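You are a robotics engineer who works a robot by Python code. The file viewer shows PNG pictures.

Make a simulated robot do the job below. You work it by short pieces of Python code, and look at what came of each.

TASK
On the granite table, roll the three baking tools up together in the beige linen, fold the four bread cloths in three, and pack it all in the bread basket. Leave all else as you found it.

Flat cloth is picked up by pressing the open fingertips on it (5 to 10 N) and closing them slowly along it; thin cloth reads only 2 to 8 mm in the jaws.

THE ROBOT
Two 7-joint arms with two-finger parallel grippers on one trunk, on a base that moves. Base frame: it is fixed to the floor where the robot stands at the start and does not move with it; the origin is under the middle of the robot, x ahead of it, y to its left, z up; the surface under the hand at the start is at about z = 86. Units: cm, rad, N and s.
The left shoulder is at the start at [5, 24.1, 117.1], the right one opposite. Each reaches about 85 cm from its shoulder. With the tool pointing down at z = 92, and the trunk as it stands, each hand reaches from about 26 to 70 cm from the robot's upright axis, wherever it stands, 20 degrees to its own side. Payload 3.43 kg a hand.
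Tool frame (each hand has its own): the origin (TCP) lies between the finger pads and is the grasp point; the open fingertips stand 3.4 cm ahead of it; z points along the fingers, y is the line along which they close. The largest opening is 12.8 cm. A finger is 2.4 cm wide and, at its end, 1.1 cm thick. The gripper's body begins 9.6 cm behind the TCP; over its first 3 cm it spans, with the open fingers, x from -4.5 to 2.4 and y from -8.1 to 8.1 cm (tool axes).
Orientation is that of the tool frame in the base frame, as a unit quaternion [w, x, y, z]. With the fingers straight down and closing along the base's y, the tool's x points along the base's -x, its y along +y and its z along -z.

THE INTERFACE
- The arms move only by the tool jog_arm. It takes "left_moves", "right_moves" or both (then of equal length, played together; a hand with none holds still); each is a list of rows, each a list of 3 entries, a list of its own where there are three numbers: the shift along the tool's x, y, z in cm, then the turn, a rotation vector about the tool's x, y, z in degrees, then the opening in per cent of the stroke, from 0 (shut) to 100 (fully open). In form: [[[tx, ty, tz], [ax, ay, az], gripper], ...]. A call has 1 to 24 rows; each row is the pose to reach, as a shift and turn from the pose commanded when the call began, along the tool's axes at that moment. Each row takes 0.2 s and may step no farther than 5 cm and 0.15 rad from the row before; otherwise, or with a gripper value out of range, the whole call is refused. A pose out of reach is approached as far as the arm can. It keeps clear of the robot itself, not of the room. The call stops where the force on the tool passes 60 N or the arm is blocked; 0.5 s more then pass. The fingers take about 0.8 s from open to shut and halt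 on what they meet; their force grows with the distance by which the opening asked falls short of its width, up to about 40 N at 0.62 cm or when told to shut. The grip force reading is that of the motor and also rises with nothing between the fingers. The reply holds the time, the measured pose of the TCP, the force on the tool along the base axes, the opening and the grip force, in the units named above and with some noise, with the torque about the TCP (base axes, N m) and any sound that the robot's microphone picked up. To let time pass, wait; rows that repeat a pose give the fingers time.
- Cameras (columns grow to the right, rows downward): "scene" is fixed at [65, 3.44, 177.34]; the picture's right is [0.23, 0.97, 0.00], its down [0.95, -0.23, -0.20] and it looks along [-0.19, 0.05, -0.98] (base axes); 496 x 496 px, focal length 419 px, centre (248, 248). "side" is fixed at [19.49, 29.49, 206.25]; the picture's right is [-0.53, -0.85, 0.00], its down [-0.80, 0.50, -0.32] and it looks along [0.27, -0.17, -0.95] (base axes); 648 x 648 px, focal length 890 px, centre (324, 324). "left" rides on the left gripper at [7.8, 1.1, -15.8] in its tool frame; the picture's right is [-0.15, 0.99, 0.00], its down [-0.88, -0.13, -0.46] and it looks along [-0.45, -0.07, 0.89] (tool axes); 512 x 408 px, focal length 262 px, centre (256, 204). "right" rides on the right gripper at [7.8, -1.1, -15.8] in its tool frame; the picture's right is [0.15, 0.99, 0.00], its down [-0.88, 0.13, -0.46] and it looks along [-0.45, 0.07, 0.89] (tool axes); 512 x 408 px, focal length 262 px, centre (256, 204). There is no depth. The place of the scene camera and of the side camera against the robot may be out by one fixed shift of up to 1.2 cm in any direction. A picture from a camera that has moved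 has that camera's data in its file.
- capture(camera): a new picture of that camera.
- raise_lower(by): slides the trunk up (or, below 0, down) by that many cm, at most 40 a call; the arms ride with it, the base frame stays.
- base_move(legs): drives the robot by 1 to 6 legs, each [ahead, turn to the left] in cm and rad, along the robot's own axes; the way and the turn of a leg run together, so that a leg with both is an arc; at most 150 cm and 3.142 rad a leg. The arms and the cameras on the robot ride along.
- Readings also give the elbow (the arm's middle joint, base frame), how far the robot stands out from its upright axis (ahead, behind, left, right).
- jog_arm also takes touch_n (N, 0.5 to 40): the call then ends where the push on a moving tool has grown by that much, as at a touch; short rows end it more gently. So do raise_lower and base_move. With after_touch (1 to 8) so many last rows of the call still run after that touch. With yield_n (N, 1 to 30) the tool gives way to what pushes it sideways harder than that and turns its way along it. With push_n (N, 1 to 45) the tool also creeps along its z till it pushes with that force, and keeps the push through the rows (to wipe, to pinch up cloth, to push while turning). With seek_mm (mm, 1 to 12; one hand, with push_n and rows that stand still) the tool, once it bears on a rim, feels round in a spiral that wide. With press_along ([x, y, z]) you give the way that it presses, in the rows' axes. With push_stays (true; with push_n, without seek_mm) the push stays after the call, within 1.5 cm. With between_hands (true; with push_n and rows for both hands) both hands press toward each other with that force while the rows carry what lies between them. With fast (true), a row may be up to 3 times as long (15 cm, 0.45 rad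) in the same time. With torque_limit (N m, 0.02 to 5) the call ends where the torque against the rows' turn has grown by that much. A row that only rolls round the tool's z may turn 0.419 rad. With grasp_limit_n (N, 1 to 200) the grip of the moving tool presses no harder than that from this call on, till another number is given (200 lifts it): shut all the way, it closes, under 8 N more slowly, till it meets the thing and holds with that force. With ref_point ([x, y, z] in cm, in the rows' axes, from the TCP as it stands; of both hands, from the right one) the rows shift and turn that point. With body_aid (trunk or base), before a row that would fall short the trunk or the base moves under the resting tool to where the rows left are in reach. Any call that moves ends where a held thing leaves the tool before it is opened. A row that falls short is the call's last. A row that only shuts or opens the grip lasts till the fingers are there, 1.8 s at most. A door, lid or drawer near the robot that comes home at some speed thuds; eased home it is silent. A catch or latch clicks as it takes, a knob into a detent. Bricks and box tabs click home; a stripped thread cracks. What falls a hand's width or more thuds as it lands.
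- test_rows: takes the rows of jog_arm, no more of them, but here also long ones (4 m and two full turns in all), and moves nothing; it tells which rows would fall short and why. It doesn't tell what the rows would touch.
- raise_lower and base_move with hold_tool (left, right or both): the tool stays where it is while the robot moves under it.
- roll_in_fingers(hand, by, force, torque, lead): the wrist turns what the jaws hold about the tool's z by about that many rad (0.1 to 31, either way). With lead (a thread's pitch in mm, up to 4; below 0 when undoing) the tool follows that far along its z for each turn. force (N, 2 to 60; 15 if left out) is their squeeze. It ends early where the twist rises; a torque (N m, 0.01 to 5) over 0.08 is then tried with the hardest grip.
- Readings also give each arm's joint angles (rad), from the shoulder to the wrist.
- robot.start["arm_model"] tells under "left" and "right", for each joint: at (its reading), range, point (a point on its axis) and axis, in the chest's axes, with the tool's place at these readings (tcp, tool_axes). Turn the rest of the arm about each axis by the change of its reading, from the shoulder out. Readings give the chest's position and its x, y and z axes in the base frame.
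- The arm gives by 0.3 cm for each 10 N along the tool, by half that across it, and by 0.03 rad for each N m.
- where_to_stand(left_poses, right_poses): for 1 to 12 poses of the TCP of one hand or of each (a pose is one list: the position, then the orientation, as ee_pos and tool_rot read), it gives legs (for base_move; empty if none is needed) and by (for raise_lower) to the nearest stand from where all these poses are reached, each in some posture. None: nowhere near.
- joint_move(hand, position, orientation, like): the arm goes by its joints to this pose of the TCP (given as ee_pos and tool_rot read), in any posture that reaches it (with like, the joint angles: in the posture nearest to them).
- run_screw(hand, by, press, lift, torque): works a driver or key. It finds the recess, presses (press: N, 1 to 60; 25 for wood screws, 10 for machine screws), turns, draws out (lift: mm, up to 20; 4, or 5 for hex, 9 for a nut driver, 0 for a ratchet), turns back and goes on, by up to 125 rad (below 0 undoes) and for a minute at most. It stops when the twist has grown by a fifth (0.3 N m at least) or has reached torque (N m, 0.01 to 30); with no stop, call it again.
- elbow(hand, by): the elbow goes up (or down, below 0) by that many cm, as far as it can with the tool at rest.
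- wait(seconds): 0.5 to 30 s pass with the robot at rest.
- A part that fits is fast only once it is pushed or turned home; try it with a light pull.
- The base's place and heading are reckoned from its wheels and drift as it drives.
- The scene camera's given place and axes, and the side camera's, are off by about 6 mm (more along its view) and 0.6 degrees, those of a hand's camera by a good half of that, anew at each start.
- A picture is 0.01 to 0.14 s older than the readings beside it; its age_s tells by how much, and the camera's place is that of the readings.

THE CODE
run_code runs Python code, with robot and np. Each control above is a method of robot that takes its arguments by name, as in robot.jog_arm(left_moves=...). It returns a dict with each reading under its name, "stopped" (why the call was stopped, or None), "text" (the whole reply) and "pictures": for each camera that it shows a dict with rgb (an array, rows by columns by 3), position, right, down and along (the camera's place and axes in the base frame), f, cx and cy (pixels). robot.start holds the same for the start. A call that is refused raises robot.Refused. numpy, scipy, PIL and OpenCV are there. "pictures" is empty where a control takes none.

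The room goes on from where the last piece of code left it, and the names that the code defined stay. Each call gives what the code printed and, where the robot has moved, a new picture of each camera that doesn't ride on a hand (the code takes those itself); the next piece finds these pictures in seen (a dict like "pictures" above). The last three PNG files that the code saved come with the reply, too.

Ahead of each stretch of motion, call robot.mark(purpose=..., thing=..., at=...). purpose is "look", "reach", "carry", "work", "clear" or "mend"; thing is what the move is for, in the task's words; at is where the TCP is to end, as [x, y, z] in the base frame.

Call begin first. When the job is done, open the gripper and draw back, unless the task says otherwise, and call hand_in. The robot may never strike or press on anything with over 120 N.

Request:
begin()

```text
The code runs in /workdir/runs/start0.
time_s: 0.0
left_ee_pos: [35.68, 25.85, 107.71]
left_tool_rot: [0.0, 0.0, 1.0, 0.0]
left_contact_force: [0.0, 0.0, 0.0]
left_wrist_torque: [0.0, 0.0, 0.0]
left_grip_width: 12.79
left_gripper_force: 0.1
left_joint angles: [-0.422, 2.26, 0.7, 2.1, -0.953, 1.396, -2.288]
left_elbow: [14.9, 47.2, 135.4]
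right_ee_pos: [43.4, -7.25, 110.53]
right_tool_rot: [0.0, -0.001, 1.0, 0.001]
right_contact_force: [0.0, 0.0, 0.0]
right_wrist_torque: [0.0, 0.0, 0.0]
right_grip_width: 12.79
right_gripper_force: 0.1
right_joint angles: [2.018, 0.405, -1.611, 1.606, -1.152, 1.689, -1.925]
right_elbow: [31.4, -34.5, 129.7]
trunk travel left (down, up): [-34.2, 5.9]
robot x, y, heading: [0.02, -0.28, -0.004]
stands out: [48.0, 28.0, 54.0, 40.0]
chest position: [0.0, -0.0, 117.1]
chest axes: [[1.0, 0.0, 0.0], [0.0, 1.0, 0.0], [0.0, 0.0, 1.0]]
at 0 s; pictures: scene, side
```

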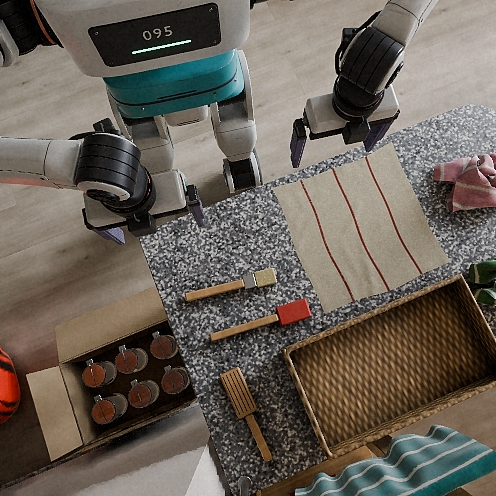

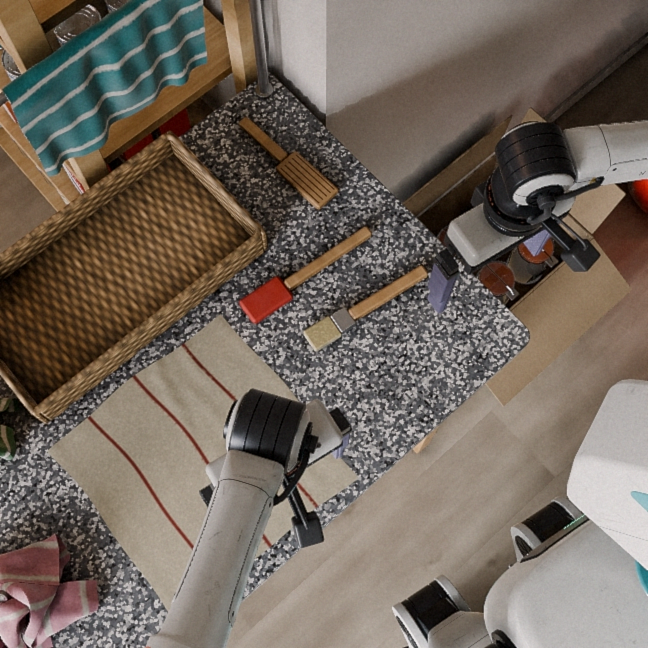

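```python
from PIL import Image
import numpy as np
print(robot.start.keys())
print(robot.start['text'] if 'text' in robot.start else '')
def save(p,name,scale=1):
    im=Image.fromarray(p['rgb'].astype(np.uint8))
    if scale!=1: im=im.resize((int(im.width*scale),int(im.height*scale)),Image.LANCZOS)
    im.save(name)
r=robot.capture(camera='left'); print(r.keys()); L=r['pictures']['left']
R=robot.capture(camera='right')['pictures']['right']
S=robot.capture(camera='scene')['pictures']['scene']
D=robot.capture(camera='side')['pictures']['side']
save(L,'left.png',2);save(R,'right.png',2);save(S,'scene.png',2.5)
for p in (L,R,S,D): print({k:v for k,v in p.items() if k!='rgb'})
print(robot.start['arm_model'])
```

```text
dict_keys(['stopped', 'text', 'time_s', 'left_ee_pos', 'left_tool_rot', 'left_contact_force', 'left_wrist_torque', 'left_grip_width', 'left_gripper_force', 'left_joint angles', 'left_elbow', 'right_ee_pos', 'right_tool_rot', 'right_contact_force', 'right_wrist_torque', 'right_grip_width', 'right_gripper_force', 'right_joint angles', 'right_elbow', 'trunk travel left (down, up)', 'robot x, y, heading', 'stands out', 'chest position', 'chest axes', 'pictures', 'arm_model'])
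time_s: 0.0
left_ee_pos: [35.68, 25.85, 107.71]
left_tool_rot: [0.0, 0.0, 1.0, 0.0]
left_contact_force: [0.0, 0.0, 0.0]
left_wrist_torque: [0.0, 0.0, 0.0]
left_grip_width: 12.79
left_gripper_force: 0.1
left_joint angles: [-0.422, 2.26, 0.7, 2.1, -0.953, 1.396, -2.288]
left_elbow: [14.9, 47.2, 135.4]
right_ee_pos: [43.4, -7.25, 110.53]
right_tool_rot: [0.0, -0.001, 1.0, 0.001]
right_contact_force: [0.0, 0.0, 0.0]
right_wrist_torque: [0.0, 0.0, 0.0]
right_grip_width: 12.79
right_gripper_force: 0.1
right_joint angles: [2.018, 0.405, -1.611, 1.606, -1.152, 1.689, -1.925]
right_elbow: [31.4, -34.5, 129.7]
trunk travel left (down, up): [-34.2, 5.9]
robot x, y, heading: [0.02, -0.28, -0.004]
stands out: [48.0, 28.0, 54.0, 40.0]
chest position: [0.0, -0.0, 117.1]
chest axes: [[1.0, 0.0, 0.0], [0.0, 1.0, 0.0], [0.0, 0.0, 1.0]]
dict_keys(['stopped', 'text', 'taken', 'pictures'])
{'position': array([ 27.94,  26.98, 123.61]), 'right': array([1.481e-01, 9.889e-01, 9.000e-04]), 'down': array([ 0.8809, -0.1324,  0.4542]), 'along': array([ 0.4494, -0.0666, -0.8909]), 'f': 262.5, 'cx': 256.0, 'cy': 204.0, 'age_s': 0.029}
{'position': array([ 35.63,  -8.44, 126.41]), 'right': array([-0.1462,  0.9893,  0.0025]), 'down': array([0.8815, 0.1291, 0.4542]), 'along': array([ 0.449 ,  0.0686, -0.8909]), 'f': 262.5, 'cx': 256.0, 'cy': 204.0, 'age_s': 0.042}
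{'position': array([ 65.  ,   3.44, 177.34]), 'right': array([0.2345, 0.9721, 0.    ]), 'down': array([ 0.9526, -0.2298, -0.1992]), 'along': array([-0.1937,  0.0467, -0.98  ]), 'f': 418.8, 'cx': 248.0, 'cy': 248.0, 'age_s': 0.048}
{'position': array([ 19.49,  29.49, 206.25]), 'right': array([-0.5307, -0.8476,  0.    ]), 'down': array([-0.8027,  0.5026, -0.321 ]), 'along': array([ 0.2721, -0.1704, -0.9471]), 'f': 890.2, 'cx': 324.0, 'cy': 324.0, 'age_s': 0.033}
{'left': {'at': [-0.42307, 2.2609, 0.69918, 2.09946, -0.95295, 1.39679, -2.28778], 'range': [[-1.15192, 2.96706], [-0.40143, 2.56563], [-2.56563, 2.56563], [0.03491, 2.51327], [-2.86234, 2.86234], [-2.00713, 2.00713], [-3.00197, 3.00197]], 'point': [[5.0, 17.67, 0.0], [5.0, 24.11, 0.0], [7.43, 31.29, 5.4], [14.91, 47.2, 18.27], [22.48, 40.99, 17.75], [35.67, 25.84, 14.21], [35.67, 25.84, 8.71]], 'axis': [[0.0, -1.0, 0.0], [0.9118, 0.0, -0.4105], [-0.2614, -0.7711, -0.5806], [0.3445, 0.4873, -0.8024], [-0.6468, 0.7427, 0.1734], [0.7542, 0.6566, 0.0006], [-0.0002, -0.0006, 1.0]], 'slides': [False, False, False, False, False, False, False], 'tcp': [35.68, 25.85, -9.39], 'tool_axes': [[-1.0, 0.0006, -0.0002], [0.0006, 1.0, 0.0006], [0.0002, 0.0006, -1.0]]}, 'right': {'at': [2.01847, 0.40561, -1.61059, 1.60588, -1.15262, 1.69035, -1.92492], 'range': [[-1.15192, 2.96706], [-0.40143, 2.56563], [-2.56563, 2.56563], [0.03491, 2.51327], [-2.86234, 2.86234], [-2.00713, 2.00713], [-3.00197, 3.00197]], 'point': [[5.0, -17.68, 0.0], [5.0, -24.12, 0.0], [12.7, -27.78, 3.7], [31.42, -34.51, 12.6], [36.4, -26.29, 14.56], [43.41, -7.29, 17.03], [43.41, -7.28, 11.53]], 'axis': [[0.0, -1.0, 0.0], [0.4329, 0.0, -0.9015], [0.8283, -0.3946, 0.3977], [-0.4183, 0.0366, 0.9075], [0.3434, 0.9314, 0.1207], [-0.9383, 0.3458, 0.0009], [-0.0004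, 0.0017, -1.0]], 'slides': [False, False, False, False, False, False, False], 'tcp': [43.4, -7.25, -6.57], 'tool_axes': [[-1.0, -0.001, 0.0003], [-0.001, 1.0, 0.0017], [-0.0004, 0.0017, -1.0]]}}
at 0 s; pictures: left.png, right.png, scene.png
```

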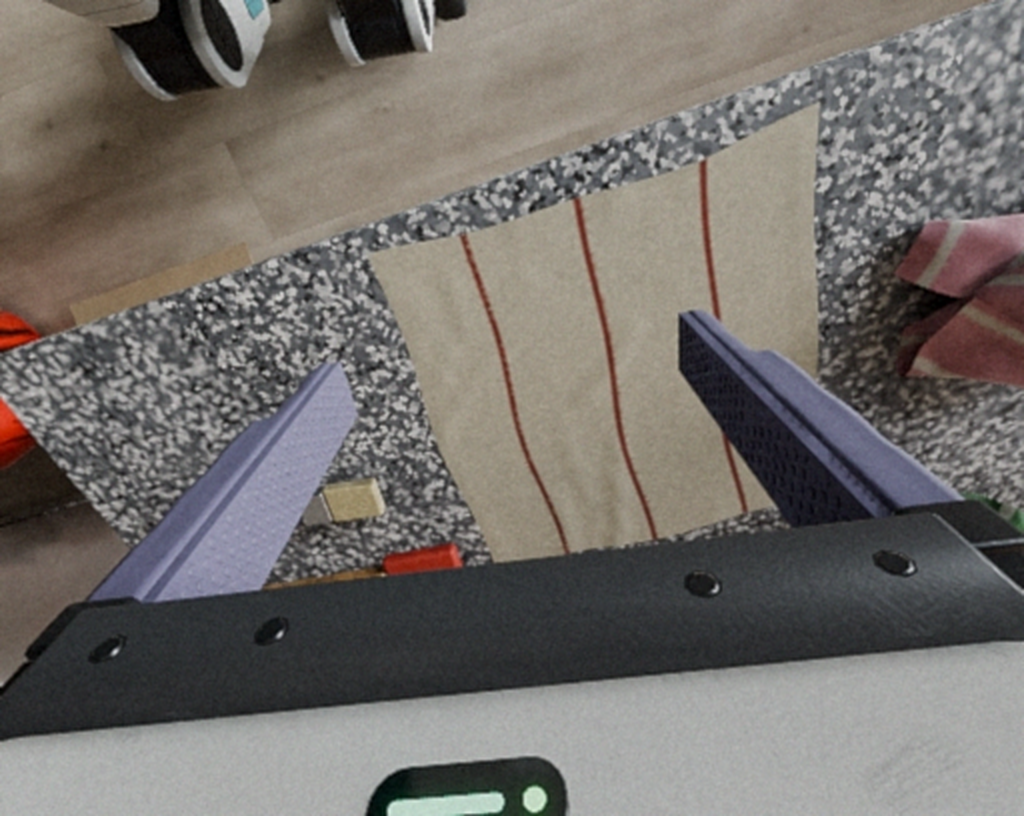

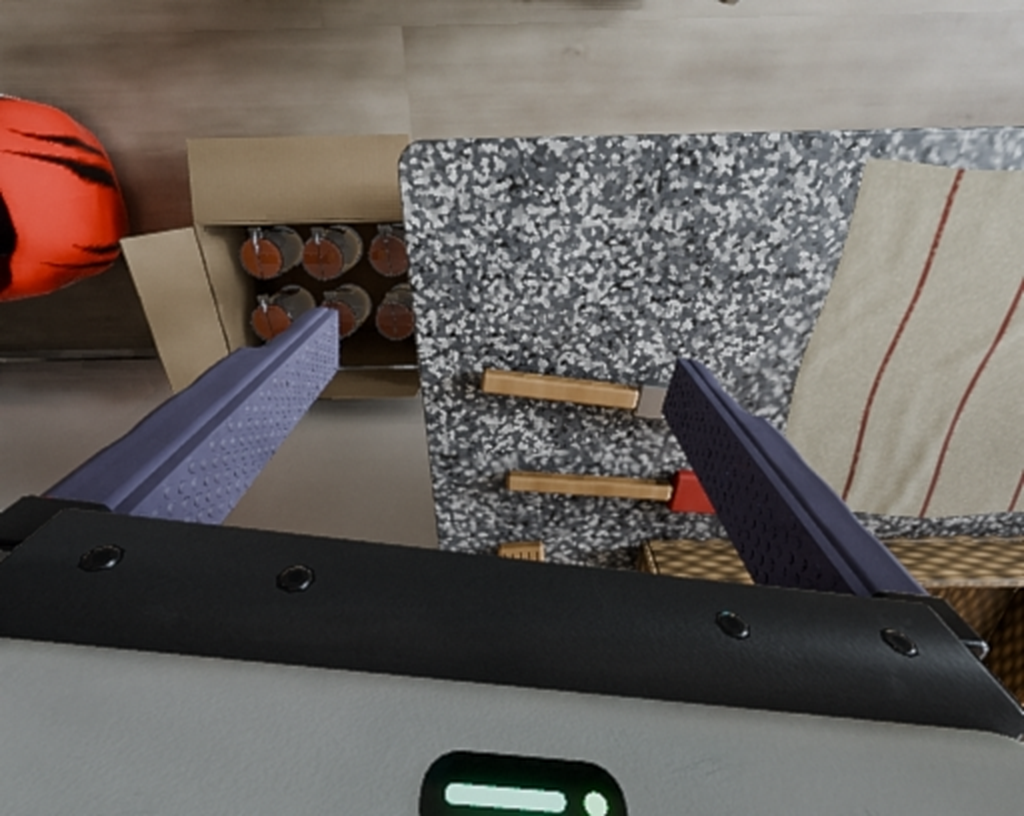

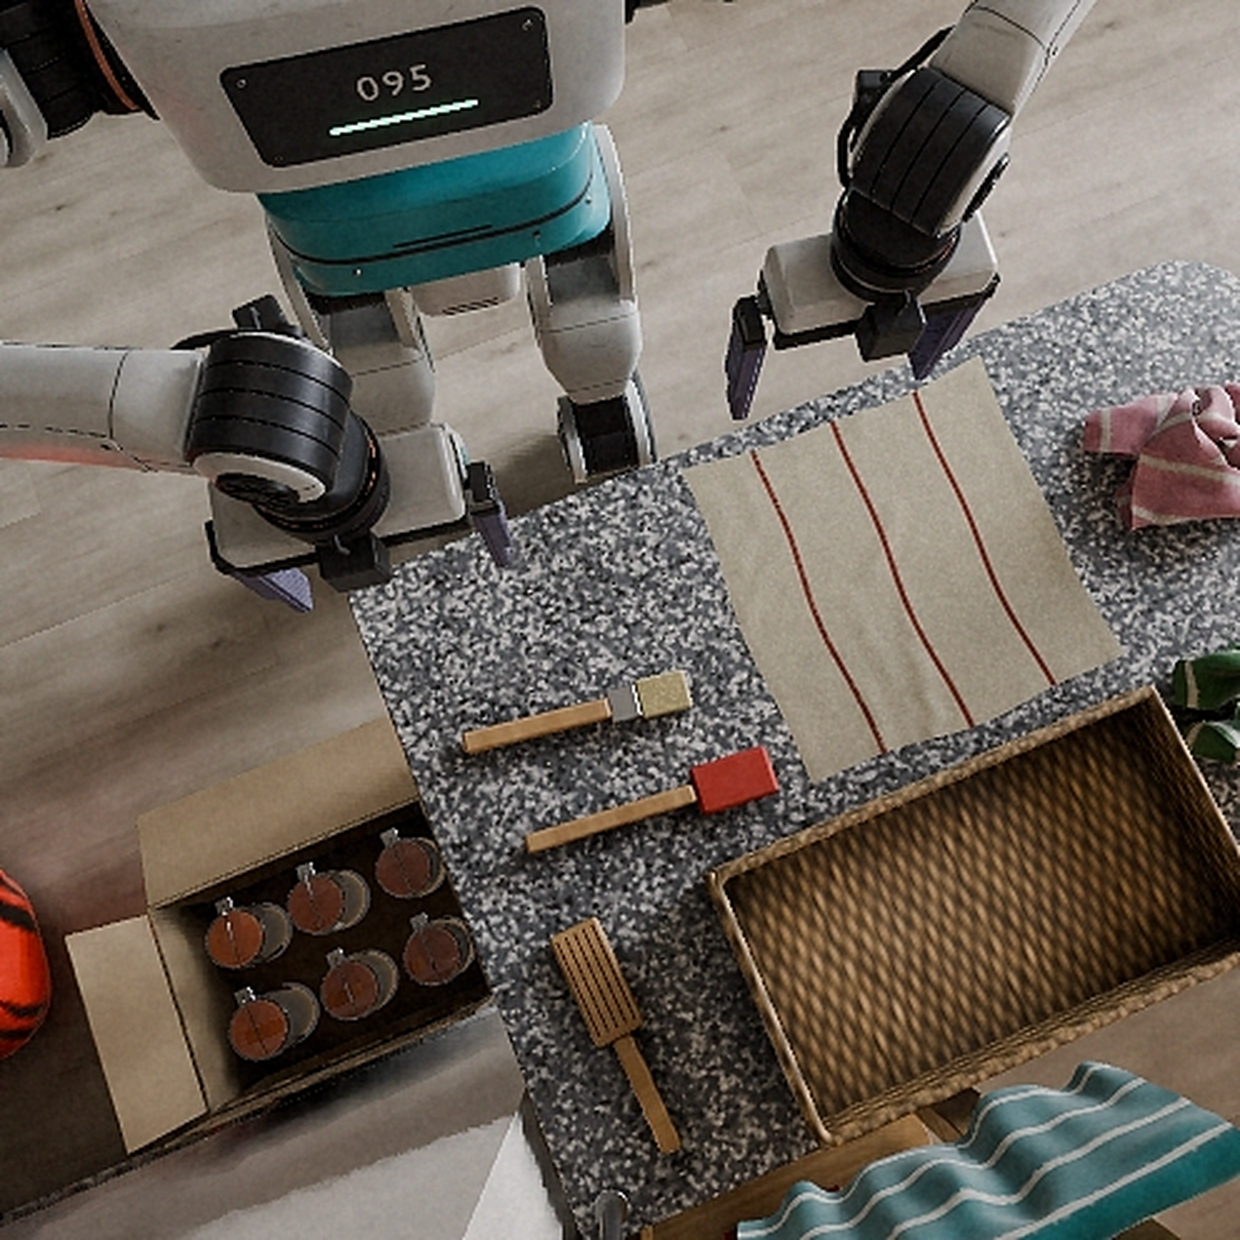

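```python
def crop(p,box,name,scale):
    im=Image.fromarray(p['rgb'].astype(np.uint8)).crop(box)
    im=im.resize((int(im.width*scale),int(im.height*scale)),Image.BICUBIC); im.save(name)
crop(S,(376,80,496,360),'a.png',4)
crop(D,(0,360,220,648),'b.png',4)
save(D,'side.png',2)
def ray(p,u,v):
    d=np.array(p['along'])+np.array(p['right'])*(u-p['cx'])/p['f']+np.array(p['down'])*(v-p['cy'])/p['f']
    return d/np.linalg.norm(d)
def onz(p,u,v,z):
    d=ray(p,u,v); o=np.array(p['position']); return o+d*(z-o[2])/d[2]
def proj(p,P):
    q=np.array(P)-np.array(p['position']); a=q@np.array(p['along'])
    return np.array([p['cx']+p['f']*(q@np.array(p['right']))/a,p['cy']+p['f']*(q@np.array(p['down']))/a])
for n,(u,v) in dict(l1=(683,470),l2=(979,358),l3=(1123,656),l4=(814,783),tc=(351,595),tc2=(1190,258),b1=(712,876),b2=(1153,686),b3=(825,1143),pink=(1180,450),green=(1220,700)).items():
    print(n,onz(S,u/2.5,v/2.5,86).round(1))
```

```text
l1 [34.7 16.7 86. ]
l2 [30.5 46.4 86. ]
l3 [60.5 50.3 86. ]
l4 [64.8 20.7 86. ]
tc [ 39.1 -15.1  86. ]
tc2 [25.4 69.1 86. ]
b1 [70.3 10.2 86. ]
b2 [63.7 51.9 86. ]
b3 [92.8 13.8 86. ]
pink [43.5 61.7 86. ]
green [66.2 57.2 86. ]
at 0 s; pictures: a.png, b.png, side.png
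```

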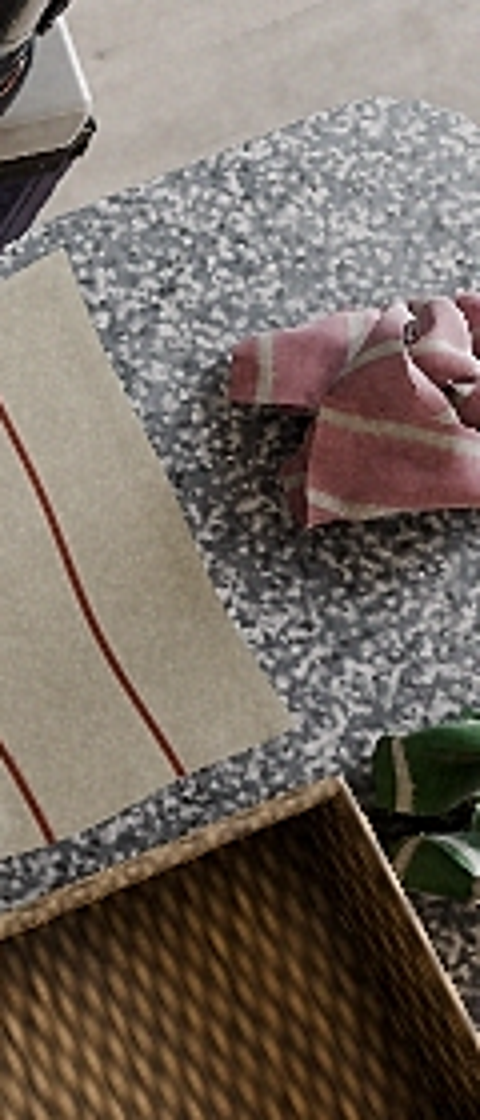

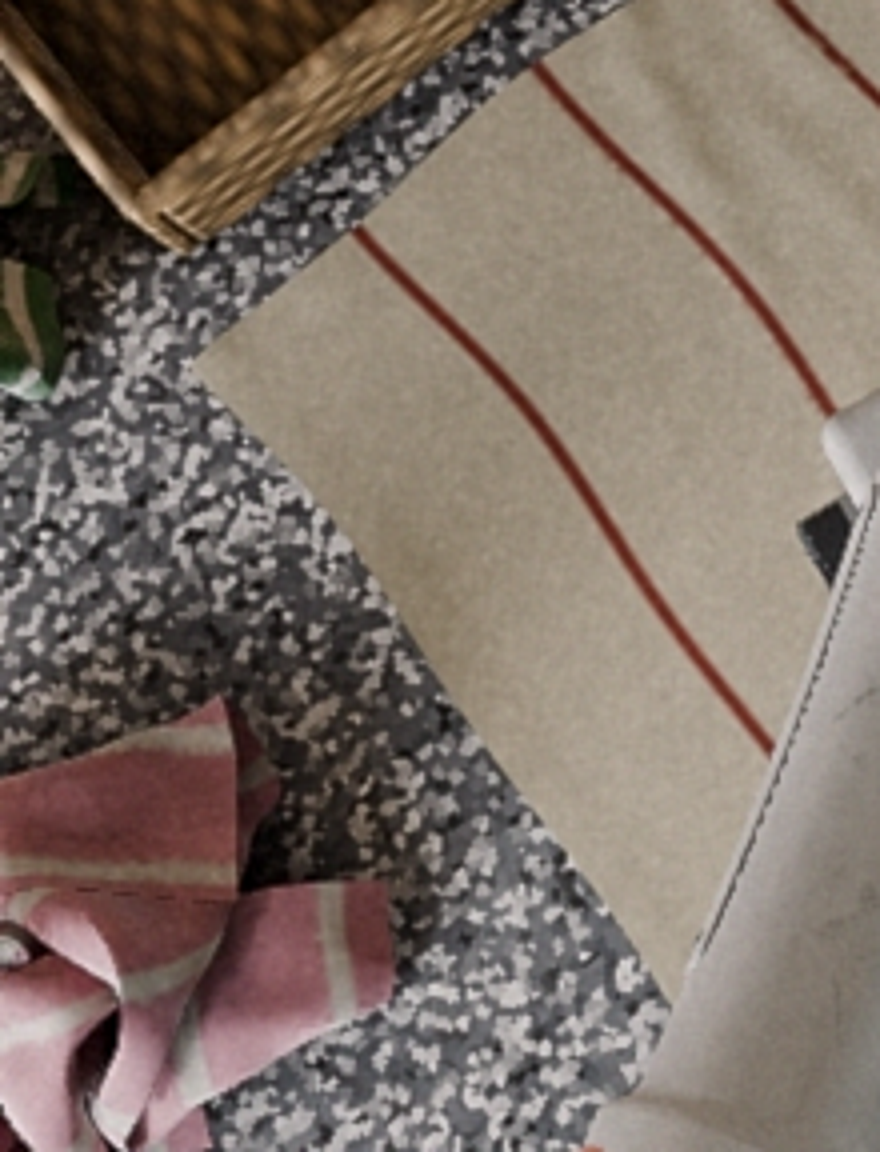

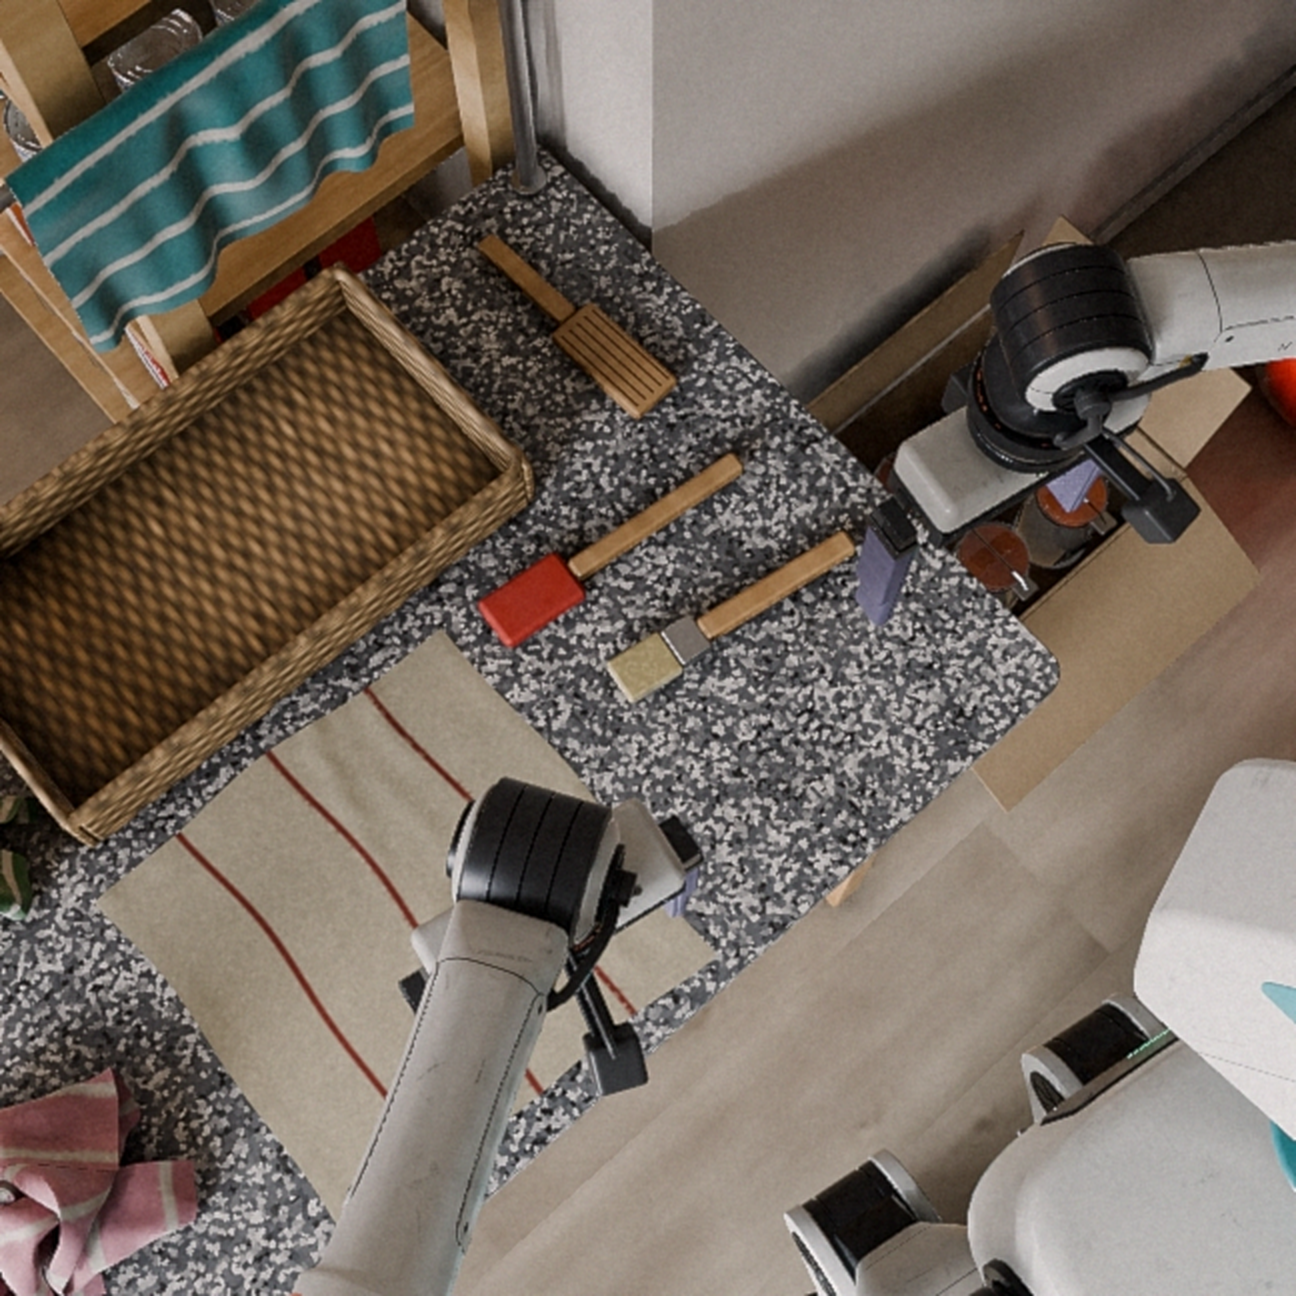

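```python
from scipy.spatial.transform import Rotation as Rot, Slerp
import cv2
R0=np.diag([-1.,1.,-1.])
def Rz(d): return Rot.from_euler('z',d,degrees=True).as_matrix()
def Ry(d): return Rot.from_euler('y',d,degrees=True).as_matrix()
def Rx(d): return Rot.from_euler('x',d,degrees=True).as_matrix()
def q2R(q): return Rot.from_quat([q[1],q[2],q[3],q[0]]).as_matrix()
def R2q(R):
    q=Rot.from_matrix(R).as_quat(); return [float(q[3]),float(q[0]),float(q[1]),float(q[2])]
ST={'last':robot.start,'grip':{'left':100.,'right':100.}}
def pose(h):
    r=ST['last']; return np.array(r[h+'_ee_pos'],float),q2R(r[h+'_tool_rot'])
def show(r):
    s=f"t={r['time_s']} stopped={r['stopped']} base={r.get('robot x, y, heading')} chest={r.get('chest position')}"
    for h in('left','right'):
        s+=f"\n {h}: p={r[h+'_ee_pos']} z={q2R(r[h+'_tool_rot'])[:,2].round(2)} y={q2R(r[h+'_tool_rot'])[:,1].round(2)} F={r[h+'_contact_force']} w={r[h+'_grip_width']} gf={r[h+'_gripper_force']} j={r[h+'_joint angles']} el={r[h+'_elbow']}"
    known=('time_s','left_','right_','trunk travel','robot x','stands out','chest ')
    ex=[l for l in r['text'].split('\n') if not l.startswith(known)]
    if ex: s+='\n  >> '+' | '.join(ex)
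    print(s)
def upd(r,quiet=False):
    ST['last']=r
    if not quiet: show(r)
    return r
def torows(h,seq):
    p0,Ra=pose(h); rows=[]
    for p,R,g in seq:
        rows.append([[float(x) for x in Ra.T@(np.array(p)-p0)],[float(x) for x in Rot.from_matrix(Ra.T@R).as_rotvec(degrees=True)],float(np.clip(g,0,100))])
    return rows
def fill(h,wps):
    p,R=pose(h); g=ST['grip'][h]; out=[(p,R,g)]
    for w in wps:
        w=list(w)+[None]*(3-len(w))
        p=np.array(w[0],float) if w[0] is not None else p
        R=w[1] if w[1] is not None else R
        g=w[2] if w[2] is not None else g
        out.append((p,R,g))
    return out
def plan(left=None,right=None,step=4.0,astep=0.13):
    K={h:fill(h,w) for h,w in(('left',left),('right',right)) if w is not None}
    n=len(next(iter(K.values()))); seq={h:[] for h in K}
    steps=step if isinstance(step,(list,tuple)) else [step]*(n-1)
    for i in range(1,n):
        m=1
        for h,k in K.items():
            d=np.linalg.norm(k[i][0]-k[i-1][0]); a=Rot.from_matrix(k[i-1][1].T@k[i][1]).magnitude()
            m=max(m,int(np.ceil(d/steps[i-1]-1e-6)),int(np.ceil(a/astep-1e-6)))
        for h,k in K.items():
            rv=Rot.from_matrix(k[i-1][1].T@k[i][1]).as_rotvec()
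            for j in range(1,m+1):
                t=j/m
                seq[h].append((k[i-1][0]*(1-t)+k[i][0]*t,k[i-1][1]@Rot.from_rotvec(rv*t).as_matrix(),k[i-1][2]*(1-t)+k[i][2]*t))
    return seq
def play(seq,quiet=False,**kw):
    n=len(next(iter(seq.values()))); nc=int(np.ceil(n/24)); sz=int(np.ceil(n/nc))
    for a in range(0,n,sz):
        args={h+'_moves':torows(h,s[a:a+sz]) for h,s in seq.items()}
        r=robot.jog_arm(**args,**kw); upd(r,True)
        for h,s in seq.items(): ST['grip'][h]=s[a:a+sz][-1][2]
        if r['stopped']: break
    if not quiet: show(r)
    return r
def go(left=None,right=None,step=4.0,astep=0.13,quiet=False,**kw):
    return play(plan(left,right,step,astep),quiet,**kw)
def test(left=None,right=None):
    args={h+'_moves':torows(h,fill(h,w)[1:]) for h,w in(('left',left),('right',right)) if w is not None}
    r=robot.test_rows(**args); print(r['text']); return r
def cap(c): return robot.capture(camera=c)['pictures'][c]
def tri(obs):
    A=np.zeros((3,3));b=np.zeros(3)
    for p,u,v in obs:
        d=ray(p,u,v);M=np.eye(3)-np.outer(d,d);A+=M;b+=M@np.array(p['position'])
    X=np.linalg.solve(A,b)
    return X,[np.round(proj(p,X)-[u,v],1) for p,u,v in obs]
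S0,D0,L0,RR0=S,D,L,R
for n,o in dict(l3=[(S,1123/2.5,656/2.5),(D,99/2,903/2)],l4=[(S,814/2.5,783/2.5),(D,442/2,628/2)],
  b1=[(S,712/2.5,876/2.5),(D,525/2,458/2)],b2=[(S,1153/2.5,686/2.5),(D,72/2,822/2)],b3=[(S,825/2.5,1143/2.5),(D,337/2,265/2)],
  post=[(S,610/2.5,1205/2.5),(D,528/2,178/2)],tealL=[(S,1090/2.5,1062/2.5),(D,110/2,351/2)],tealR=[(S,738/2.5,1222/2.5),(D,413/2,122/2)],
  l1=[(S,683/2.5,470/2.5),(L,369/2,253/2),(R,869/2,159/2),(D,718/2,957/2)]).items():
    print(n,*tri(o))
test(left=[([38,55,121],Rz(15)@Ry(-18)@R0)])
```

```text
l3 [59.76095837 50.33395086 84.06415239] [array([-4.9, -1.9]), array([-7.7, -1.9])]
l4 [64.26031858 20.18036801 84.61588045] [array([-4.1, -1.7]), array([-6.5, -0.8])]
b1 [69.60729053  9.209887   91.24251684] [array([-3.4, -1.3]), array([-5. , -0.4])]
b2 [63.11662175 48.15566799 91.51075248] [array([-5. , -2.1]), array([-7.6, -2.1])]
b3 [90.92667464 12.75719061 90.43334453] [array([-3.3, -2. ]), array([-4.6, -1.2])]
post [93.27942812 -4.78477045 84.43748809] [array([-2.7, -1.3]), array([-3.7, -0.4])]
tealL [ 86.65310937  30.2547876  101.56712517] [array([-5.1, -3.2]), array([-6.4, -2.7])]
tealR [ 90.72217975   4.63116515 102.13597388] [array([-3.4, -2. ]), array([-4.4, -1. ])]
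l1 [33.49692563 16.19078361 85.76320687] [array([-3.5, -3.8]), array([1.3, 0.3]), array([-3.9,  2.6]), array([-6.6, -0.8])]
every row is in reach
at 0 s; pictures: scene, side
```

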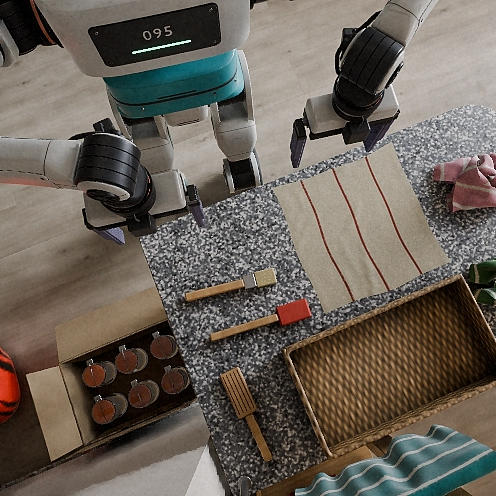

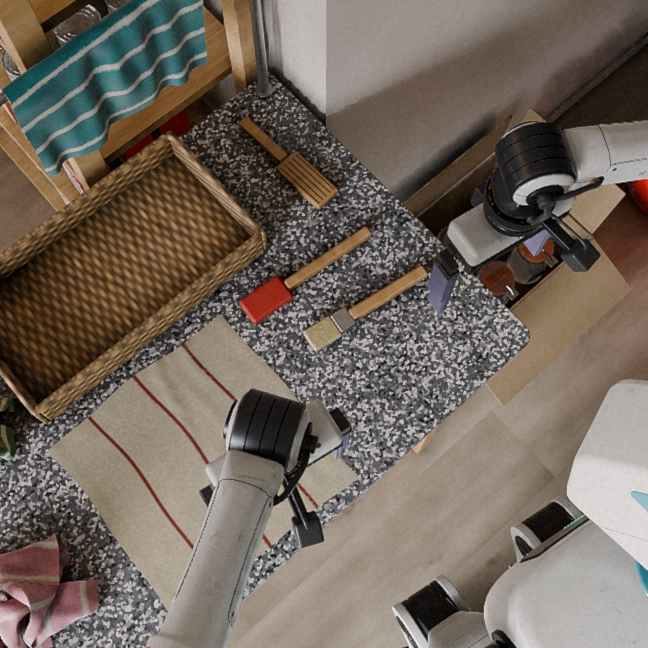

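```python
robot.mark(purpose='look',thing='bread cloths',at=[38,55,121])
go(left=[([38,55,121],Rz(15)@Ry(-18)@R0)],step=4.5)
L1=cap('left'); save(L1,'left.png',2.5)
```

```text
t=2.1 stopped=None base=[0.02, -0.28, -0.004] chest=[0.01, -0.0, 117.09]
 left: p=[37.95, 55.06, 121.03] z=[ 0.3   0.07 -0.95] y=[-0.26  0.97 -0.  ] F=[0.0, -3.2, -1.2] w=12.79 gf=0.0 j=[0.037, 1.834, 0.564, 1.511, -1.401, 1.871, -2.831] el=[6.4, 53.8, 126.2]
 right: p=[43.41, -7.26, 110.53] z=[-0.  0. -1.] y=[-0.  1.  0.] F=[0.1, -0.3, 0.7] w=12.79 gf=0.1 j=[2.019, 0.407, -1.611, 1.606, -1.152, 1.691, -1.925] el=[31.4, -34.5, 129.7]
  >> left joints allow a turn about the tool's z of: [0.175, -6.109]
at 2 s; pictures: scene, side, left.png
```

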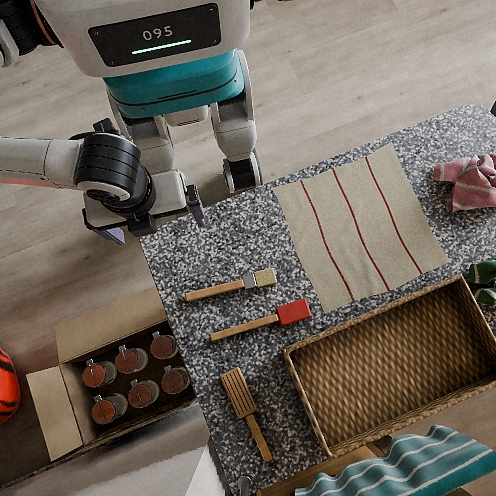

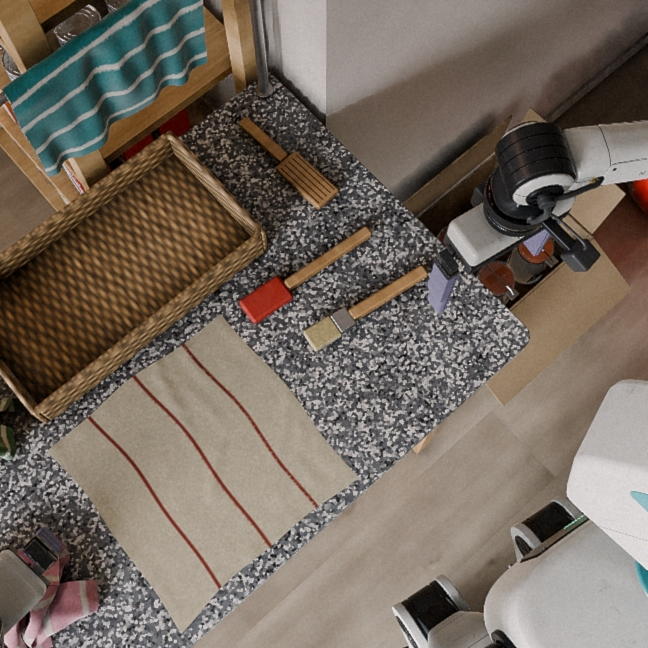

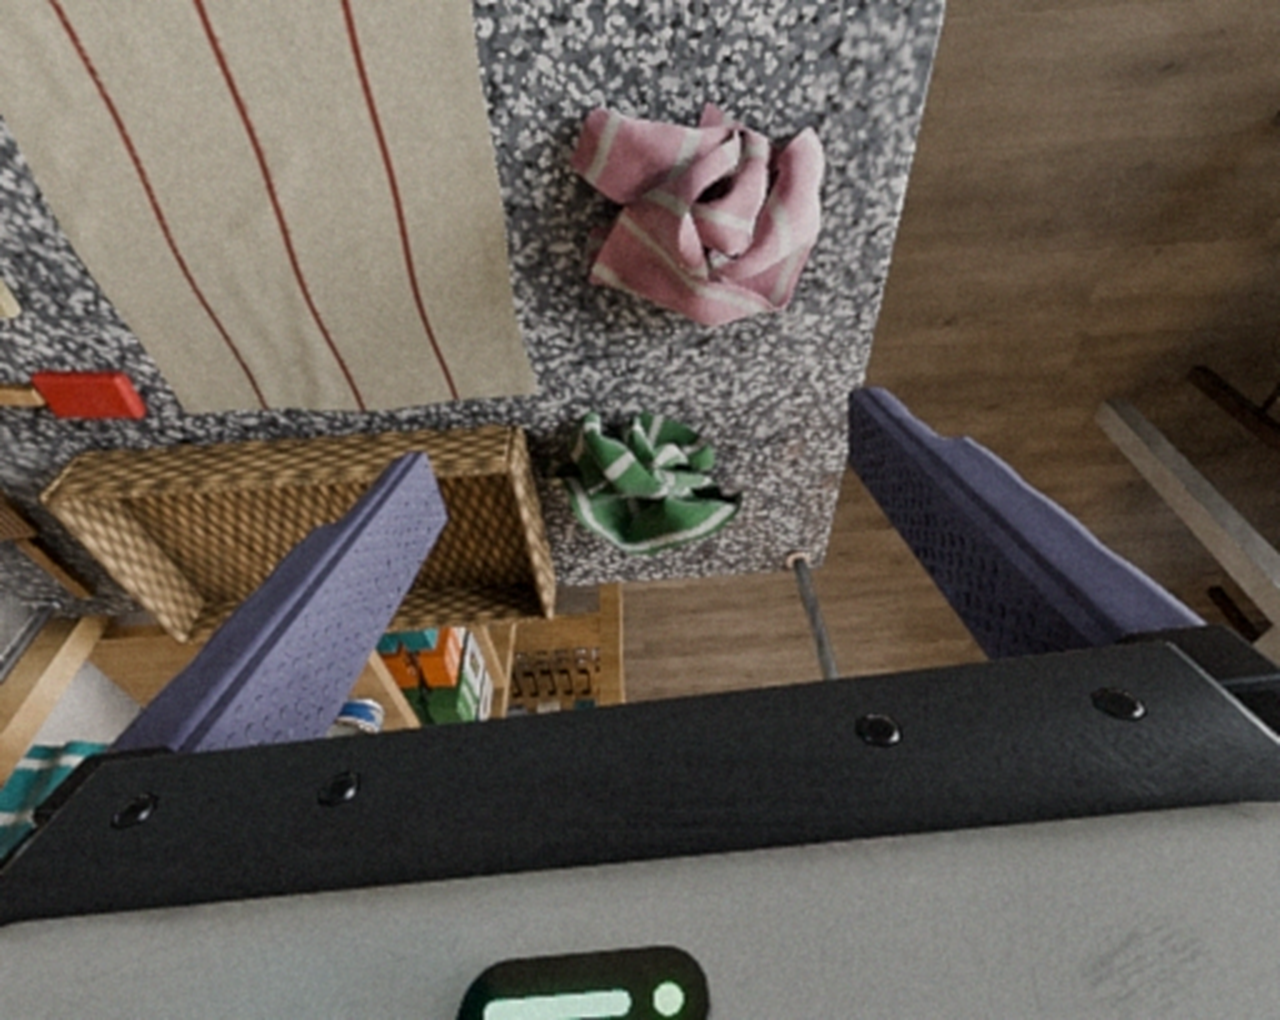

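```python
crop(L1,(160,220,360,300),'a.png',6)
D1=seen['side'];S1=seen['scene']
crop(D1,(0,0,300,220),'b.png',4)
for n,o in dict(tealtopL=[(D1,5/2,182/2)],).items(): pass
print(onz(L1,795/2.5,560/2.5,86), onz(L1,826/2.5,560/2.5,86), onz(L1,945/2.5,0,86),onz(L1,650/2.5,480/2.5,88),onz(L1,700/2.5,220/2.5,88))
for p,t in (([44,55,121],-42),([46,52,118],-45),([44,52,116],-40)):
    test(left=[(p,Rz(10)@Ry(t)@R0)])
```

```text
[78.99478601 78.97214101 86.        ] [78.74404821 82.51956942 86.        ] [29.22607548 73.57389595 86.        ] [66.54299552 60.78694732 88.        ] [42.48256125 61.1203949  88.        ]
every row is in reach
every row is in reach
every row is in reach
at 2 s; pictures: scene, side, a.png, b.png
```

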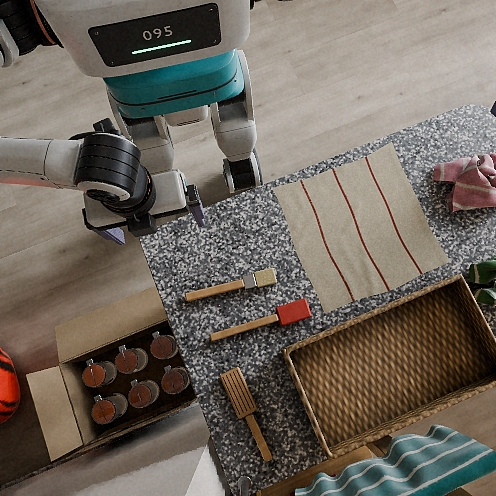

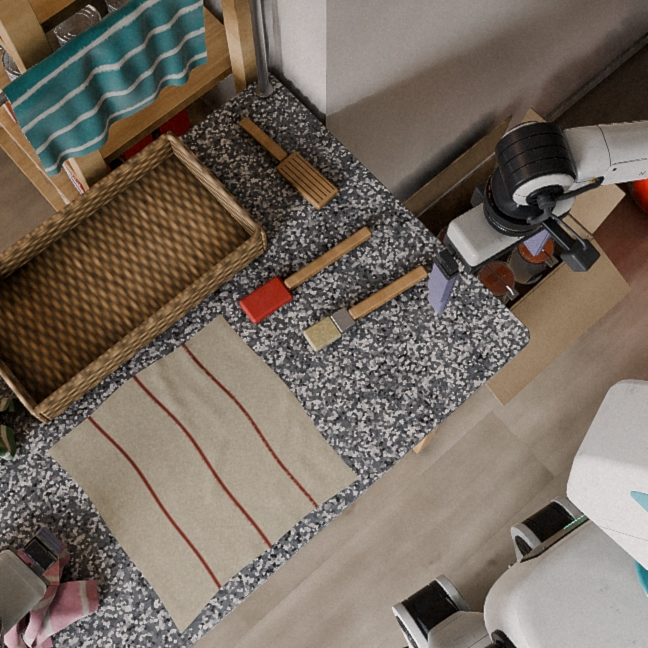

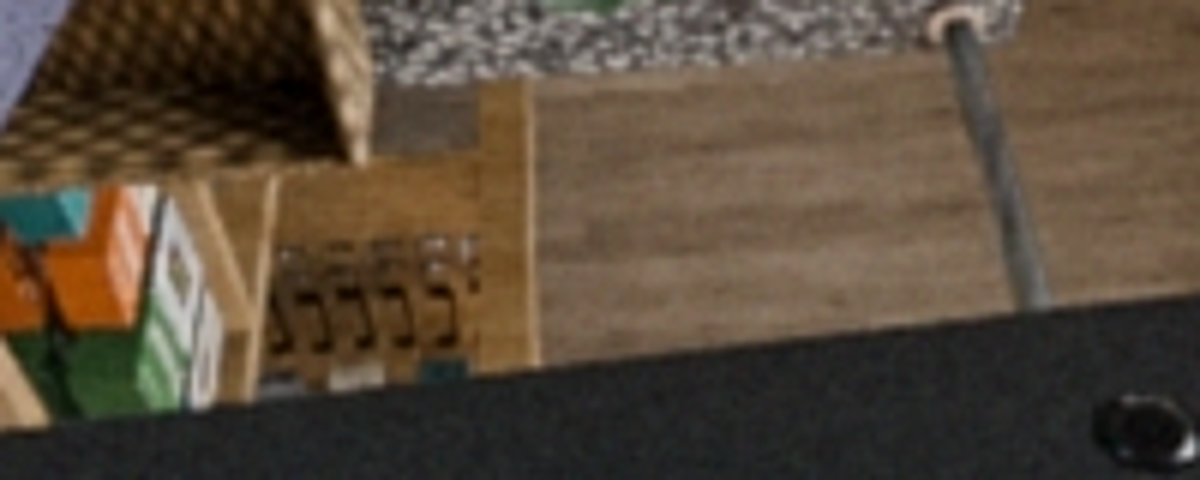

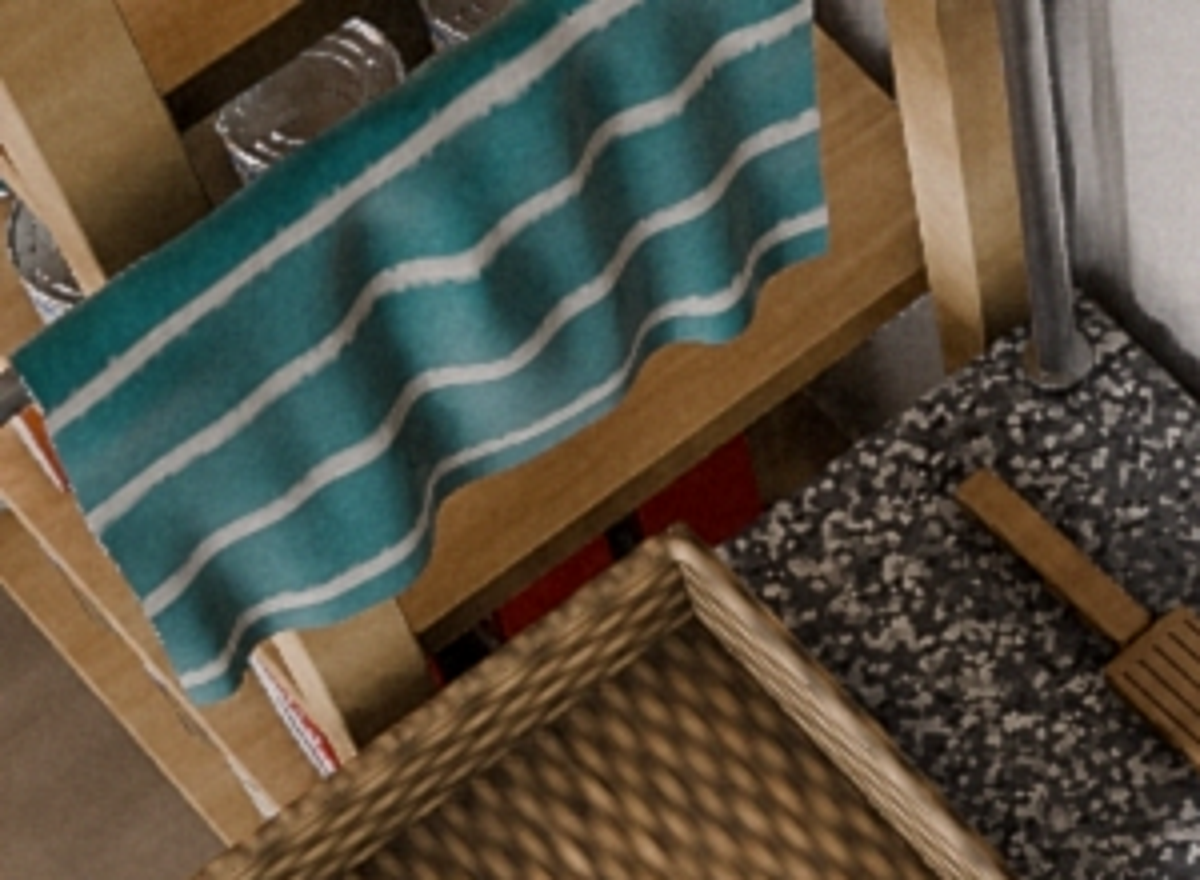

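```python
robot.mark(purpose='look',thing='bread cloths',at=[46,48,118])
go(left=[([46,48,118],Rz(0)@Ry(-52)@R0)],step=4.5)
L2=cap('left'); save(L2,'left.png',2.5)
```

```text
t=3.6 stopped=None base=[0.02, -0.28, -0.004] chest=[0.0, -0.0, 117.09]
 left: p=[46.1, 47.95, 117.98] z=[ 0.79  0.01 -0.61] y=[0.   1.   0.01] F=[1.7, -0.8, -3.7] w=12.79 gf=0.1 j=[0.155, 1.319, 0.611, 2.011, -1.81, 1.508, -2.861] el=[7.6, 54.4, 110.8]
 right: p=[43.4, -7.25, 110.54] z=[-0.  0. -1.] y=[-0.  1.  0.] F=[0.0, -0.3, 0.8] w=12.79 gf=0.0 j=[2.019, 0.405, -1.611, 1.606, -1.152, 1.691, -1.925] el=[31.4, -34.5, 129.7]
  >> left joints allow a turn about the tool's z of: [0.175, -6.109]
at 4 s; pictures: scene, side, left.png
```

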